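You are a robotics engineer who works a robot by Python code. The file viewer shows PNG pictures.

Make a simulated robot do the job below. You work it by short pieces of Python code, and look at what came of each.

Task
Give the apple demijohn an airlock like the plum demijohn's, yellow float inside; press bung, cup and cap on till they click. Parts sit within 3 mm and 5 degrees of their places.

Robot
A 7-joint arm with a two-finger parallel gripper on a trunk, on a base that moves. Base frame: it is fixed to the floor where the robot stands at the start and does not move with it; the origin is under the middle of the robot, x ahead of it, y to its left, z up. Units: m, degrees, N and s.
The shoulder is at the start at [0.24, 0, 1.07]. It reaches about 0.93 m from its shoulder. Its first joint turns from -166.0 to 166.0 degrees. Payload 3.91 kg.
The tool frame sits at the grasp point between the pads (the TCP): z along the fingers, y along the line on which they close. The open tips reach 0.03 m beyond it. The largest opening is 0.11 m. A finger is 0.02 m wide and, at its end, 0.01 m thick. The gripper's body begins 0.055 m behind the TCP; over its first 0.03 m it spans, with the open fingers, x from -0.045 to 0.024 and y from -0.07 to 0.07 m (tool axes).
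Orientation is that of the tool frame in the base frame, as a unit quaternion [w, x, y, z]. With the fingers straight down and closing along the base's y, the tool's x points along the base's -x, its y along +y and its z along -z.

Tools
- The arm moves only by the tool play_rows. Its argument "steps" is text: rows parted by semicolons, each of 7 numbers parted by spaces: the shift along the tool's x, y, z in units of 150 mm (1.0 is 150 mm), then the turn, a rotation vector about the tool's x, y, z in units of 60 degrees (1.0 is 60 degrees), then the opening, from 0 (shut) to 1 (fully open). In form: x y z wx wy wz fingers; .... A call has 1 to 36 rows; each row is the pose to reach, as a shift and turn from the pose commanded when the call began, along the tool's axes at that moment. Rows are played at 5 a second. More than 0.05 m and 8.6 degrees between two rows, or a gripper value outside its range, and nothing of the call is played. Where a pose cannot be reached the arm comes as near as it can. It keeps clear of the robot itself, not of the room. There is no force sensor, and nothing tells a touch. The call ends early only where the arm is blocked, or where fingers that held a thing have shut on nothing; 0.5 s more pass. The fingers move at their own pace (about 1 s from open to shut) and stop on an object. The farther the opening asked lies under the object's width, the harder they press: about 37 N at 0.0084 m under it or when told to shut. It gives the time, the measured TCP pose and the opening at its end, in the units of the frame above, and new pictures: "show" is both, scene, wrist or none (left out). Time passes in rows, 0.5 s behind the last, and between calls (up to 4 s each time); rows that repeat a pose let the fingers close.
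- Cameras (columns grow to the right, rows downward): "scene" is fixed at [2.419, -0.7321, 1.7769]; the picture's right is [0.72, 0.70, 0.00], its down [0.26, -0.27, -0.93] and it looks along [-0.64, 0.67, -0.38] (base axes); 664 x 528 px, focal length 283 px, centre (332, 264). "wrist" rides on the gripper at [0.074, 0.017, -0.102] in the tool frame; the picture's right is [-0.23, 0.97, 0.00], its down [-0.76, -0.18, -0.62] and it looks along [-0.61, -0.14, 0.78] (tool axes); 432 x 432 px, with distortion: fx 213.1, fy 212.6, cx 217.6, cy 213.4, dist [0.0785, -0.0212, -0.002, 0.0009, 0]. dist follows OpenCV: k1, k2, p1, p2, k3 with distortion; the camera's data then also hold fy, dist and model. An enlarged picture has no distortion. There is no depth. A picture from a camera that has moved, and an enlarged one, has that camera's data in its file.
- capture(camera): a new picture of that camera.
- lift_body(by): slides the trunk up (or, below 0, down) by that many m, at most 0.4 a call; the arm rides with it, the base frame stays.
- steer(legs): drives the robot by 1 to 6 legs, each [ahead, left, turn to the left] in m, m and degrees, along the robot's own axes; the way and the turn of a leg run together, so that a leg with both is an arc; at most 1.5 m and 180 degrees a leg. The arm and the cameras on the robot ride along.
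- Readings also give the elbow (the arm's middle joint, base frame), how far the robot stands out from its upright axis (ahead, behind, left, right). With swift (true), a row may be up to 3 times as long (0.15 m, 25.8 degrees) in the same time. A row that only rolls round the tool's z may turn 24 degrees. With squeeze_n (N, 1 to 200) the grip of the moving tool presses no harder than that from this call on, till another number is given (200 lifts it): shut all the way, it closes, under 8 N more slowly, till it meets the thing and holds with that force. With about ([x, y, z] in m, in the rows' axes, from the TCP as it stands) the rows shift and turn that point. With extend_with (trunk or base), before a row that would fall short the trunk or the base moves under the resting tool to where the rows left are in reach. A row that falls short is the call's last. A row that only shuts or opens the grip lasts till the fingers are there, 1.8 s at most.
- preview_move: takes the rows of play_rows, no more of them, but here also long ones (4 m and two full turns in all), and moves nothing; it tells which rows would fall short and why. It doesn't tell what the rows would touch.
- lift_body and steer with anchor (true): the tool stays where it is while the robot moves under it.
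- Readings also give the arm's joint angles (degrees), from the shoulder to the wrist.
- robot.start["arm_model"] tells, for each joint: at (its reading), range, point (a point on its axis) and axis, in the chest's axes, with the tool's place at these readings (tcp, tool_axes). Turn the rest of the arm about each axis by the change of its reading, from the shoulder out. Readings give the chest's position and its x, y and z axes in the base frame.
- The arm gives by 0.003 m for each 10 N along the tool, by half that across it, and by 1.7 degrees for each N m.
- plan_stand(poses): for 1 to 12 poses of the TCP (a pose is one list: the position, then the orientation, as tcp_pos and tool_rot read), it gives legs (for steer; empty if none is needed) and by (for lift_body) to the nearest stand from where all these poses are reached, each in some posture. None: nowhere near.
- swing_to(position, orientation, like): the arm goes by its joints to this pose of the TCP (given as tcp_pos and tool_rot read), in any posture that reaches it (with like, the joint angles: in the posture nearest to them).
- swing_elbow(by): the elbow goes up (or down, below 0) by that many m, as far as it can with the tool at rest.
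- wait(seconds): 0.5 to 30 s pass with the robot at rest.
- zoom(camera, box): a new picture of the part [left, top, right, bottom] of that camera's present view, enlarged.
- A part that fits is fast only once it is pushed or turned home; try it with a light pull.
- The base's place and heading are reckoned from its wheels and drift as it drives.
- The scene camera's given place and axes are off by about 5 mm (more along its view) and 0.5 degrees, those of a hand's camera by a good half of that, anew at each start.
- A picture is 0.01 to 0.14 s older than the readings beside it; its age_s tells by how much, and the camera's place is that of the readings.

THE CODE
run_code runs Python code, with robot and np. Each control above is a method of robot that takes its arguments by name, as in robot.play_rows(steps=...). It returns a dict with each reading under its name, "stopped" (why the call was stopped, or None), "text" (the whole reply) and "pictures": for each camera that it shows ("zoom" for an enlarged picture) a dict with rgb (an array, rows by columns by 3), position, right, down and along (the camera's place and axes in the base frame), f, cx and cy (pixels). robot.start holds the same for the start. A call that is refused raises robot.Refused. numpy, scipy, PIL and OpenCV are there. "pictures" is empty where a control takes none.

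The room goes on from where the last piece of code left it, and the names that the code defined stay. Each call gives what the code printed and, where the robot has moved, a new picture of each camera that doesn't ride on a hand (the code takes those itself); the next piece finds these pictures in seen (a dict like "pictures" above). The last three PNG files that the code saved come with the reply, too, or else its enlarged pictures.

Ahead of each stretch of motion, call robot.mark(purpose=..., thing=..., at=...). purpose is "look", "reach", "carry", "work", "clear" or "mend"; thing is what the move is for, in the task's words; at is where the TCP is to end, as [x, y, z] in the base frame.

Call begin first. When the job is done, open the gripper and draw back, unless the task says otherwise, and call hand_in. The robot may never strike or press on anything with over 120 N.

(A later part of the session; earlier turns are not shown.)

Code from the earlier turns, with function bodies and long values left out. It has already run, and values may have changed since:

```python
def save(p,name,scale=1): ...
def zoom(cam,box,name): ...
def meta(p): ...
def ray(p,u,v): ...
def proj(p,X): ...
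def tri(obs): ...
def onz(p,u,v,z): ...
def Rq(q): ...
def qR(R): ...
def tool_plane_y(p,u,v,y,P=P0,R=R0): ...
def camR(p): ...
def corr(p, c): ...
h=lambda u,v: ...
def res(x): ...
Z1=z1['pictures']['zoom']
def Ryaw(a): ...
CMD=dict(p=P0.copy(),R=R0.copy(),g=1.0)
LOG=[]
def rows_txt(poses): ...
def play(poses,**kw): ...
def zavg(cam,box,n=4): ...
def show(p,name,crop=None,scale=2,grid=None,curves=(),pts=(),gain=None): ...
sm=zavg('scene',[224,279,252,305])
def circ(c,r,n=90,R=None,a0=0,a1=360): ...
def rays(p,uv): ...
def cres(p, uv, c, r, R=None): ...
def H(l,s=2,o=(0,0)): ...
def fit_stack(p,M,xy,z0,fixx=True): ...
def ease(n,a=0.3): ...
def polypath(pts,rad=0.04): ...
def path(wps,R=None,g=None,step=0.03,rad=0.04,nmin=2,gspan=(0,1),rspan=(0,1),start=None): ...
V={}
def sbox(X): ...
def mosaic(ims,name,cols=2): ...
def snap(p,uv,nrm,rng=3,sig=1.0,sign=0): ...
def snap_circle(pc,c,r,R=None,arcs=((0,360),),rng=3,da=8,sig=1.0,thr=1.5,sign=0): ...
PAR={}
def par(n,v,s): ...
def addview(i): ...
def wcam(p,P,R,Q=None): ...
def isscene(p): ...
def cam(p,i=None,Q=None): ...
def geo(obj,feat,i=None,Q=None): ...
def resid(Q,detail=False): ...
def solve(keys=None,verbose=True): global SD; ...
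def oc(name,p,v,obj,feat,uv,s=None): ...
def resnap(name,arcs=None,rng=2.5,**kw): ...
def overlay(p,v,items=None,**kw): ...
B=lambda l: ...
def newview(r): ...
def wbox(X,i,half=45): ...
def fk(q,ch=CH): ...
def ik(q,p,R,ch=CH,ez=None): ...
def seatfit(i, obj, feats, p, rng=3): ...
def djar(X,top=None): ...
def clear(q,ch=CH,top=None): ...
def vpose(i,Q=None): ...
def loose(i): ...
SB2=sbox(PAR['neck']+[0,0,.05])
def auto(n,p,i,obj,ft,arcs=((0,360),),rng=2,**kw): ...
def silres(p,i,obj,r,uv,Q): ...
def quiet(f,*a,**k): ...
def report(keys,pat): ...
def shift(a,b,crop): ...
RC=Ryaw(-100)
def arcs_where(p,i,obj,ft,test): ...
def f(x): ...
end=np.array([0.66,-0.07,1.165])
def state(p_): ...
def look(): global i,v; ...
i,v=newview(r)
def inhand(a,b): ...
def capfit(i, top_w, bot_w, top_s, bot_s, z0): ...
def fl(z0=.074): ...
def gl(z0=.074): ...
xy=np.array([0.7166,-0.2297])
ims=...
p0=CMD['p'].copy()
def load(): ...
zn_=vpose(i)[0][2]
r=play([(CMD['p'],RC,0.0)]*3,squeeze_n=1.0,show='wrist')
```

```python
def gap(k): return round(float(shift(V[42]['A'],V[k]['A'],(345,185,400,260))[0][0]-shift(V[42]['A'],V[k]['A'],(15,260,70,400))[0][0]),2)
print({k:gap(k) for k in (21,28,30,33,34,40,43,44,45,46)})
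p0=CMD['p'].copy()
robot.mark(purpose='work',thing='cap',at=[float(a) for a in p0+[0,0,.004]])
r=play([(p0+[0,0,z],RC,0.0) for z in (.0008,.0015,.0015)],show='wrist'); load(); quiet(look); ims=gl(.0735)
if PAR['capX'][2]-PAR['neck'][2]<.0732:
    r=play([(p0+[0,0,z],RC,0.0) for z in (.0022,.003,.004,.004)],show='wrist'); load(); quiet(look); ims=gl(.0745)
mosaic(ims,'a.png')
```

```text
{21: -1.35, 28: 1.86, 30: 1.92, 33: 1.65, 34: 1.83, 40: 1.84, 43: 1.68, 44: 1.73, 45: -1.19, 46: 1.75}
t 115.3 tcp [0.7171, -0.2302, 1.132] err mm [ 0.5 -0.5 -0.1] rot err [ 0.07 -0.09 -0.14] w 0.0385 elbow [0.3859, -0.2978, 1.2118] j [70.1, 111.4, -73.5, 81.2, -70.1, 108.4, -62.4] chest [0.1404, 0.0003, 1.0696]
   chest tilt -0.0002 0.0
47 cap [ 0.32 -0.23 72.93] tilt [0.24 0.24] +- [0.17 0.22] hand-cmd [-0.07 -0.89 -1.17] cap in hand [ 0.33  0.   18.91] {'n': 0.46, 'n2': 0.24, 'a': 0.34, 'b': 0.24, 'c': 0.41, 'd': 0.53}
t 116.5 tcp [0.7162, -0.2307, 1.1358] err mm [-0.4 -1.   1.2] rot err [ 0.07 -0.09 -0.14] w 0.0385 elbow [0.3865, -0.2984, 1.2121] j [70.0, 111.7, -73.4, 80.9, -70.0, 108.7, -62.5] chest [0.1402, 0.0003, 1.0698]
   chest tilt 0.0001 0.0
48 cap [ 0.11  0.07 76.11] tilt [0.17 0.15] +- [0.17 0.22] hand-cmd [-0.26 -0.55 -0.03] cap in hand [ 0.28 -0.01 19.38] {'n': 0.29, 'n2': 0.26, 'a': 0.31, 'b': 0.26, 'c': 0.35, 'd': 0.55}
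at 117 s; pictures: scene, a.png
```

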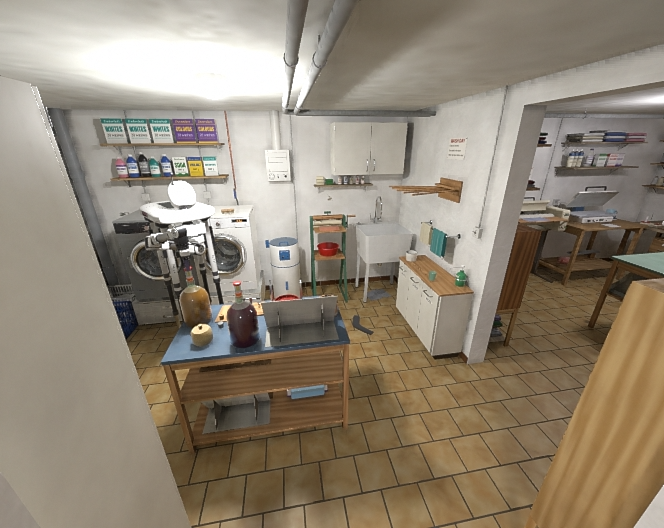

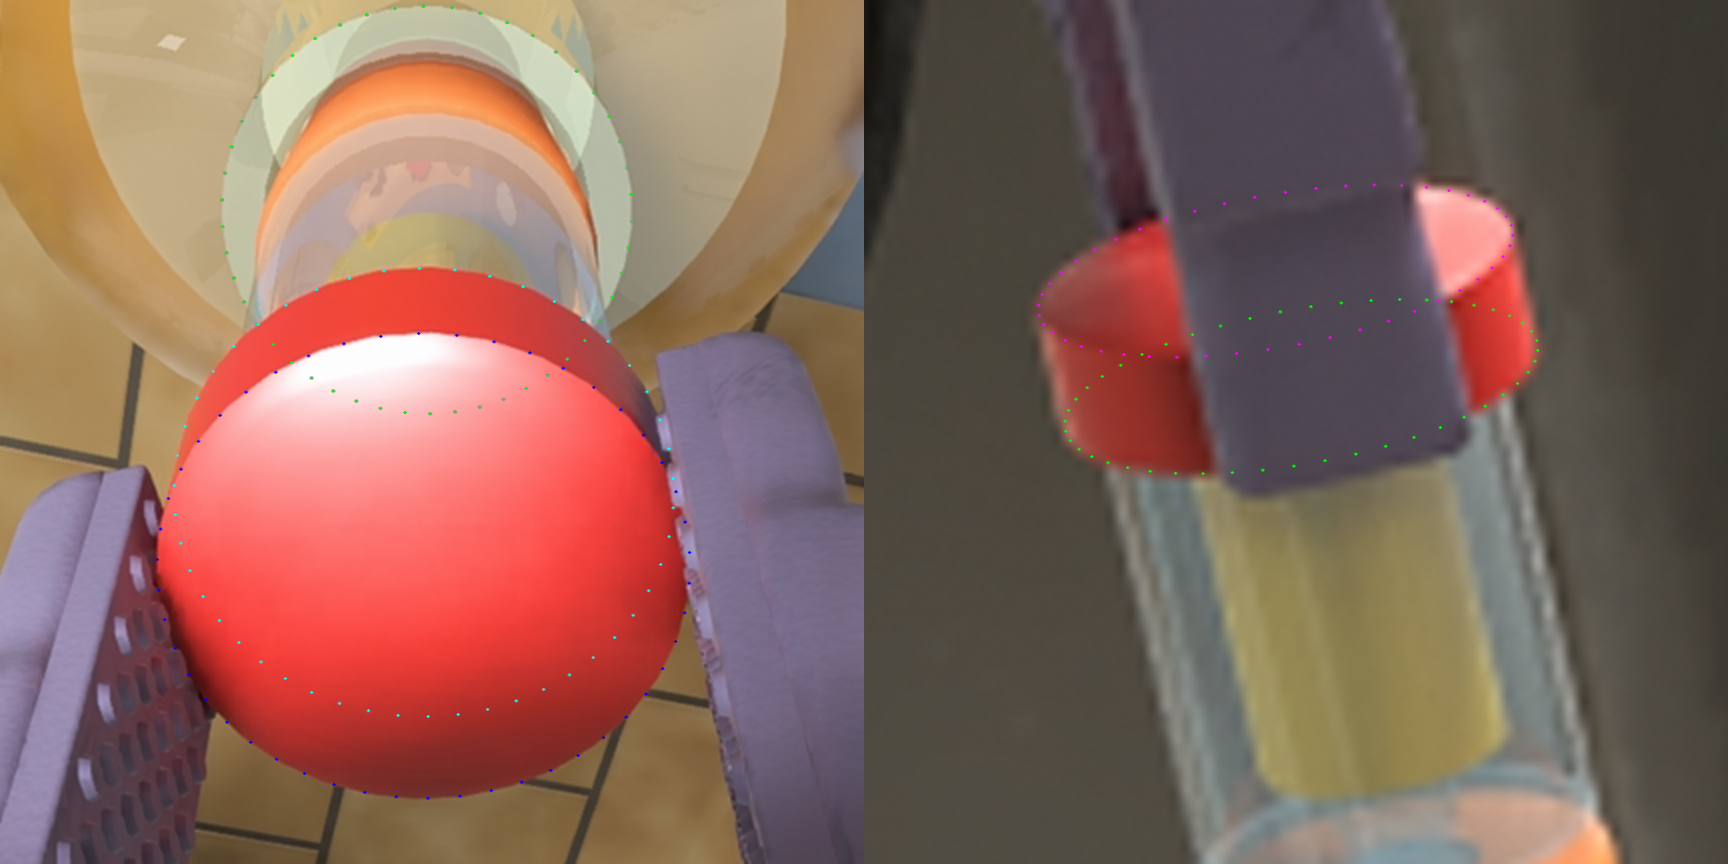

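```python
robot.mark(purpose='mend',thing='cap',at=[float(xy[0]),float(xy[1]),1.1314])
r=play([(np.r_[xy,z],RC,0.0) for z in (1.137,1.143,1.150,1.157,1.161,1.157,1.151,1.146,1.141,1.137,1.134,1.131,1.128)]
      +[(np.r_[xy+[dx,0],z],RC,0.0) for dx,z in ((.0002,1.125),(.0004,1.122),(.0006,1.119),(.0007,1.117),(.0008,1.1162),(.0008,1.1162),(.0008,1.1162),(.0008,1.1162))],squeeze_n=200,show='wrist'); load(); quiet(look); gl(.0735)
assert PAR['capX'][2]-PAR['neck'][2]<.0734
zn_=vpose(i)[0][2]; print(zn_)
r=play([(np.r_[xy+[dx,0],z],RC,0.0) for dx,z in ((.0006,1.120),(.0004,1.124),(.0002,1.127),(.0001,1.1293),(0,zn_-.001),(0,zn_-.0003))]); load()
r=play([(CMD['p'],RC,0.0)]*3,squeeze_n=1.0,show='wrist'); load(); quiet(look); gl(.0735)
assert PAR['capX'][2]-PAR['neck'][2]<.0734
p0=CMD['p'].copy()
robot.mark(purpose='work',thing='cap',at=[float(a) for a in p0])
r=play([(p0+[0,0,z],RC,0.0) for z in (.0007,.0012,.0012)],show='wrist'); load(); quiet(look); ims=gl(.0735)
mosaic(ims,'a.png')
```

```text
t 120.8 tcp [0.7166, -0.2305, 1.1304] err mm [-0.8 -0.8 14.2] rot err [-0.22 -0.63 -0.14] w 0.0379 elbow [0.3842, -0.3027, 1.2075] j [70.2, 111.2, -73.4, 81.6, -70.7, 108.0, -62.2] chest [0.138, 0.0015, 1.0704]
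   chest tilt 0.0024 -0.0005
49 cap [-0.06  0.1  72.87] tilt [-0.02 -0.1 ] +- [0.17 0.23] hand-cmd [-1.46 -0.44 14.99] cap in hand [ 0.3   0.03 19.22] {'n': 0.26, 'n2': 0.27, 'a': 0.48, 'b': 0.23, 'c': 0.44, 'd': 0.56}
1.1311885024610882
t 122.1 tcp [0.717, -0.2308, 1.1304] err mm [ 0.4 -1.1 -0.5] rot err [ 0.06 -0.25 -0.14] w 0.0379 elbow [0.3831, -0.2975, 1.2109] j [70.2, 111.3, -73.3, 81.4, -70.3, 108.3, -62.3] chest [0.1397, 0.0006, 1.0695]
   chest tilt 0.0002 -0.0001
t 123.2 tcp [0.7169, -0.2307, 1.1303] err mm [ 0.3 -1.  -0.6] rot err [-0.1  -0.24 -0.14] w 0.0386 elbow [0.3831, -0.2975, 1.2109] j [70.2, 111.4, -73.4, 81.5, -70.4, 108.3, -62.2] chest [0.1397, 0.0005, 1.0697]
   chest tilt 0.0002 0.0
50 cap [ 0.03 -0.17 72.9 ] tilt [ 0.33 -0.04] +- [0.17 0.23] hand-cmd [-0.44 -0.74  0.22] cap in hand [ 0.29  0.02 19.11] {'n': 0.44, 'n2': 0.25, 'a': 0.69, 'b': 0.22, 'c': 0.46, 'd': 0.51}
t 123.9 tcp [0.717, -0.2306, 1.1304] err mm [ 0.4 -0.9 -1.7] rot err [-0.26 -0.22 -0.14] w 0.0386 elbow [0.3848, -0.3005, 1.2102] j [70.2, 111.4, -73.4, 81.5, -70.4, 108.4, -62.2] chest [0.1398, 0.0005, 1.0696]
   chest tilt 0.0 0.0
51 cap [ 0.05 -0.12 72.91] tilt [0.22 0.04] +- [0.17 0.23] hand-cmd [-0.39 -0.64 -0.94] cap in hand [ 0.28  0.01 19.14] {'n': 0.23, 'n2': 0.26, 'a': 0.56, 'b': 0.24, 'c': 0.46, 'd': 0.5}
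at 124 s; pictures: scene, a.png
```

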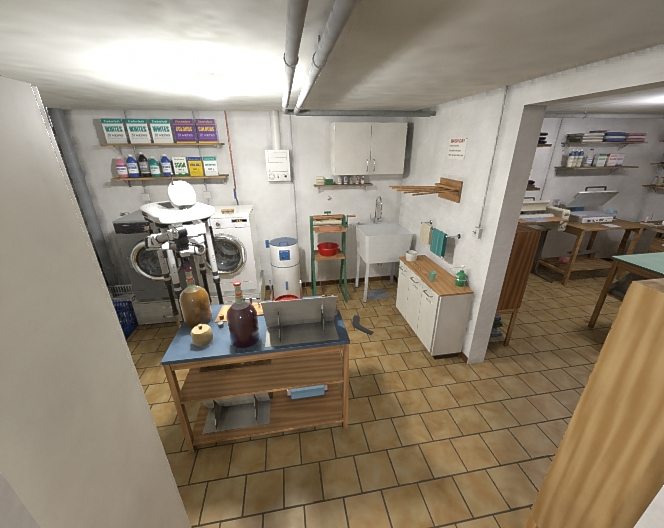

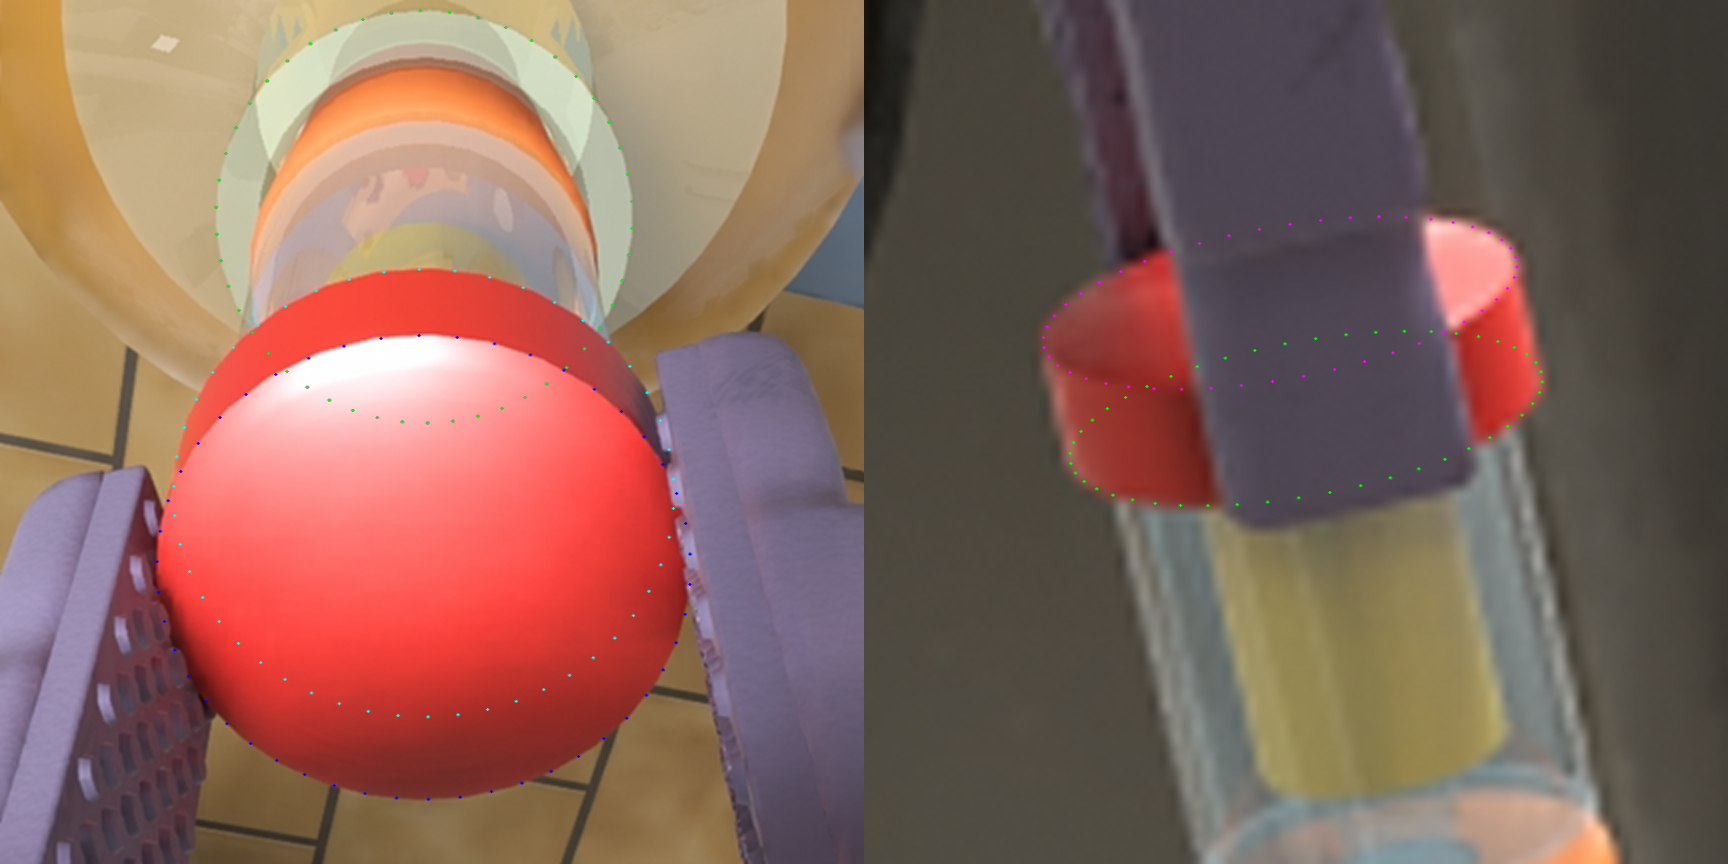

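```python
EB=sbox([0.36,-0.29,1.22]); e0=zavg('scene',EB,6)
r=play([(p0+[0,0,z],RC,0.0) for z in (.0018,.0018)],show='wrist'); load(); quiet(look); ims=gl(.0735); e1=zavg('scene',EB,6)
if PAR['capX'][2]-PAR['neck'][2]<.0732:
    robot.mark(purpose='clear',thing='cap',at=[float(a) for a in end])
    r=play([(p0+[0,0,.0006],RC,0.45),(p0+[0,0,.0006],RC,0.65)],show='wrist'); load(); quiet(look); ims=gl(.0735); e2=zavg('scene',EB,6)
mosaic(ims,'a.png'); show(e1,'b.png',scale=1,grid=50)
```

```text
t 124.4 tcp [0.717, -0.2307, 1.1304] err mm [ 0.4 -1.  -2.3] rot err [-0.18 -0.15 -0.14] w 0.0386 elbow [0.3848, -0.3005, 1.2102] j [70.1, 111.5, -73.4, 81.4, -70.4, 108.5, -62.2] chest [0.1399, 0.0005, 1.0696]
   chest tilt -0.0002 0.0001
52 cap [ 0.16 -0.17 72.92] tilt [0.27 0.15] +- [0.17 0.23] hand-cmd [-0.24 -0.7  -1.51] cap in hand [ 0.27  0.01 19.15] {'n': 0.24, 'n2': 0.24, 'a': 0.34, 'b': 0.23, 'c': 0.46, 'd': 0.48}
t 125.3 tcp [0.7171, -0.2307, 1.1305] err mm [ 0.5 -1.  -1. ] rot err [-0.18 -0.15 -0.14] w 0.0715 elbow [0.3848, -0.3005, 1.2102] j [70.1, 111.4, -73.5, 81.4, -70.4, 108.4, -62.2] chest [0.1398, 0.0005, 1.0697]
   chest tilt 0.0 0.0
53 cap [ 0.1  -0.15 72.91] tilt [0.24 0.03] +- [0.17 0.23] hand-cmd [-0.21 -0.72 -0.18] cap in hand [ 0.3 -0.1 19.3] {'n': 0.25, 'n2': 0.27, 'a': 0.28, 'b': 0.24, 'c': 0.43, 'd': 0.54}
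at 125 s; pictures: scene, a.png, b.png
```

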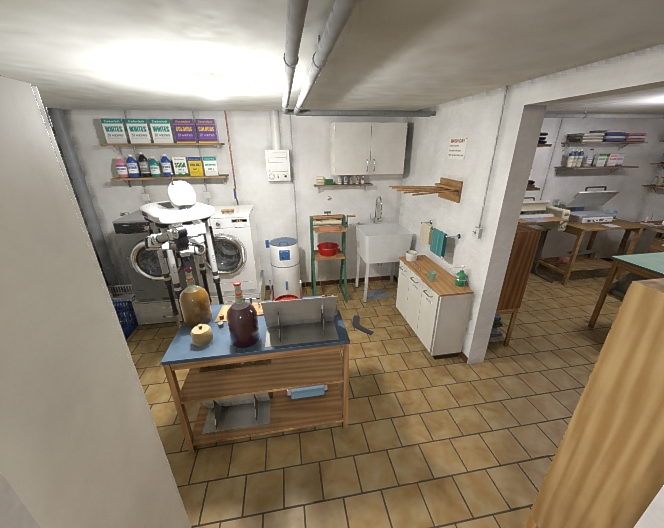

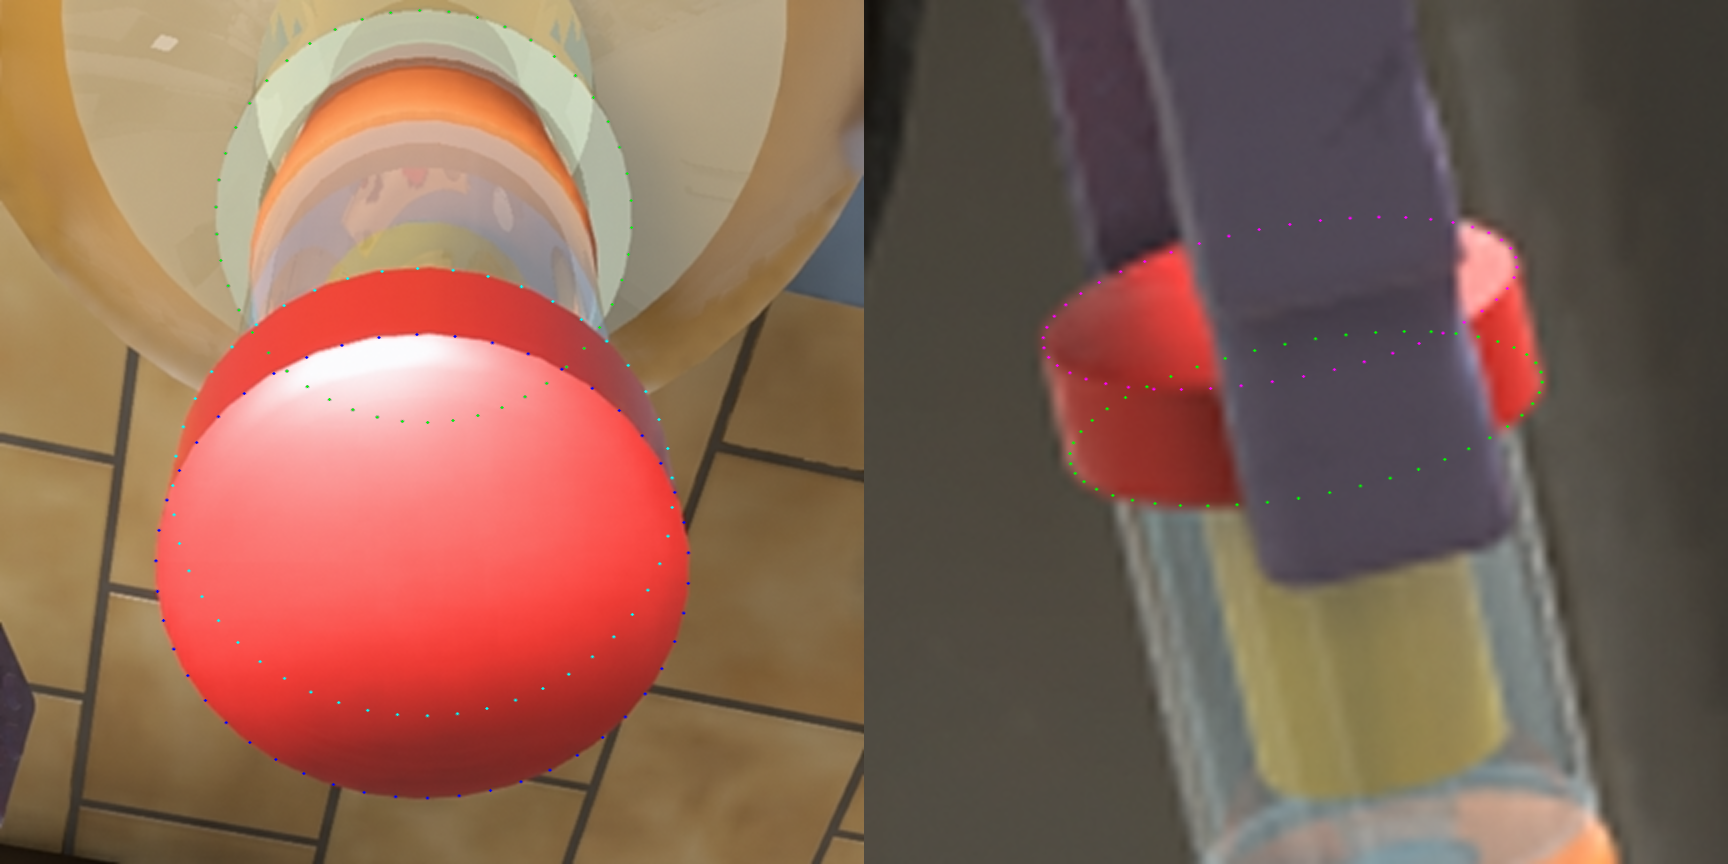

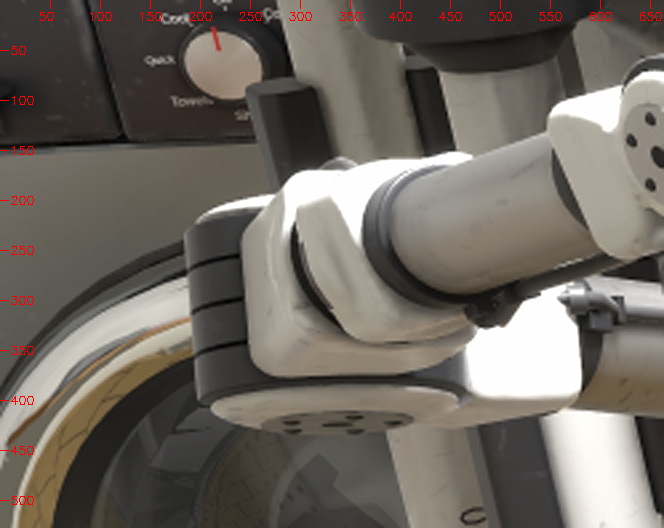

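```python
p0=CMD['p'].copy()
robot.mark(purpose='clear',thing='cap',at=[float(a) for a in end])
r=play(path([p0+[.005,.045,.035],end],step=.03,rad=.04),squeeze_n=200)
SF=zavg('scene',SB2,6); SM=zavg('scene',[224,279,252,305],4)
print('mm from the neck top [x,y,z]:')
print('neck',seatfit(0,'neck',[('neck_out',[(-110,75)])],SF))
print('bung top',seatfit(0,'bungS',[('bung_bot',[(-90,60)])],SF))
print('float top',seatfit(0,'floatS',[('float_bot',[(-100,65)])],SF))
print('cap top',seatfit(0,'capS',[('cap_top',[(0,360)]),('cap_bot',[(-100,65)])],SF,rng=5))
print('model shift px',shift(sm,SM,(240,80,430,450)))
mosaic([show(SF,None,crop=(180,90,500,528)),show(SM,None,crop=(180,50,500,488))],'a.png')
ZE=robot.zoom(camera='scene',box=[160,250,300,360])['pictures']['zoom']
mosaic([show(Z1,None,scale=1),show(ZE,None,scale=1)],'b.png')
```

```text
t 127.6 tcp [0.6596, -0.0706, 1.1652] err mm [-0.4 -0.6  0.2] rot err [-0.16  0.01 -0.3 ] w 0.0715 elbow [0.3919, -0.2769, 1.2479] j [67.5, 117.3, -65.7, 99.3, -58.0, 106.8, -37.3] chest [0.1398, 0.0005, 1.0696]
mm from the neck top [x,y,z]:
neck (array([ 0.  , -0.06, -0.03]), 0.6, 23)
bung top (array([ 0.03,  0.01, 14.66]), 0.45, 18)
float top (array([ 0.42,  0.09, 64.92]), 0.19, 20)
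cap top (array([-0.02, -0.29, 72.96]), 0.54, 65)
model shift px (array([-0.,  0.]), 1.0)
at 128 s; pictures: scene, a.png, b.png
```

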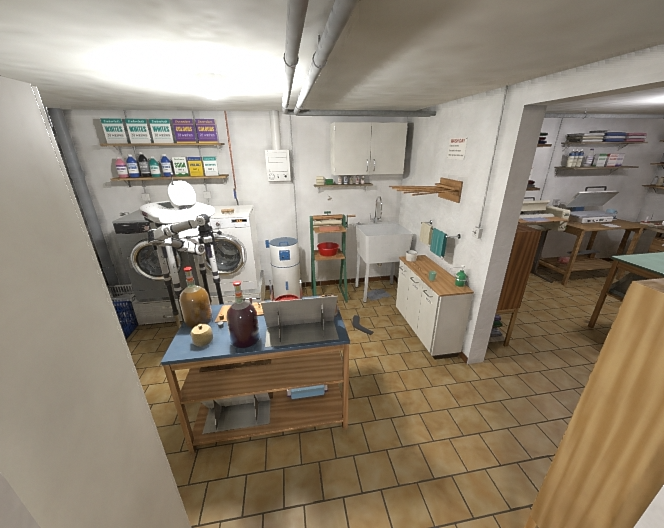

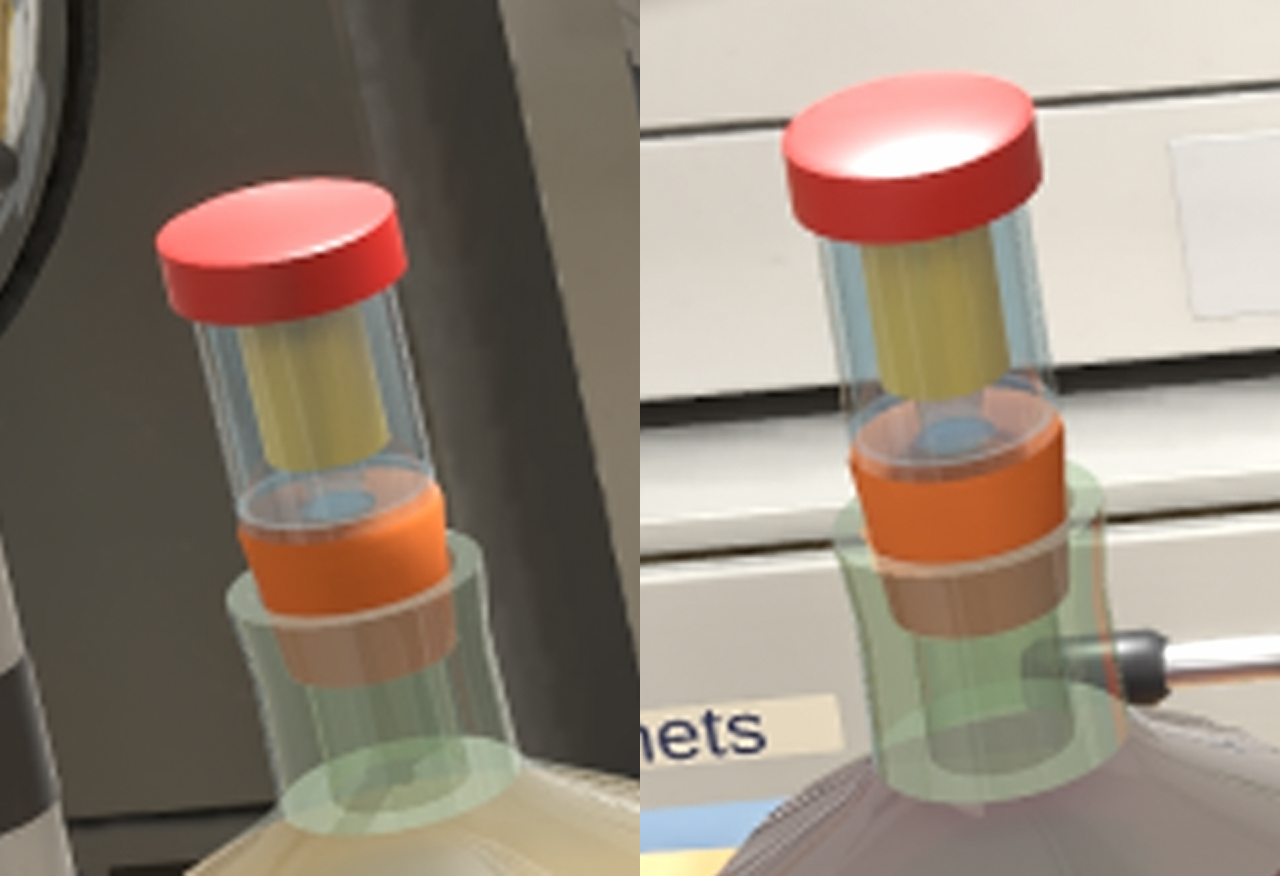

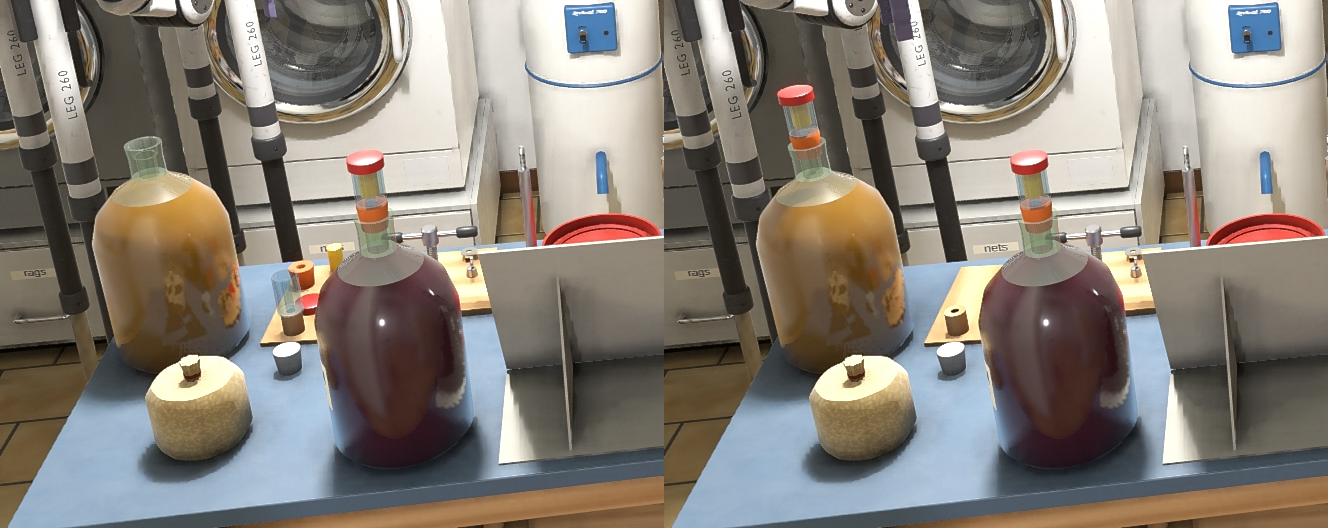

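Request:
hand_in()

```text
Handed in.
```

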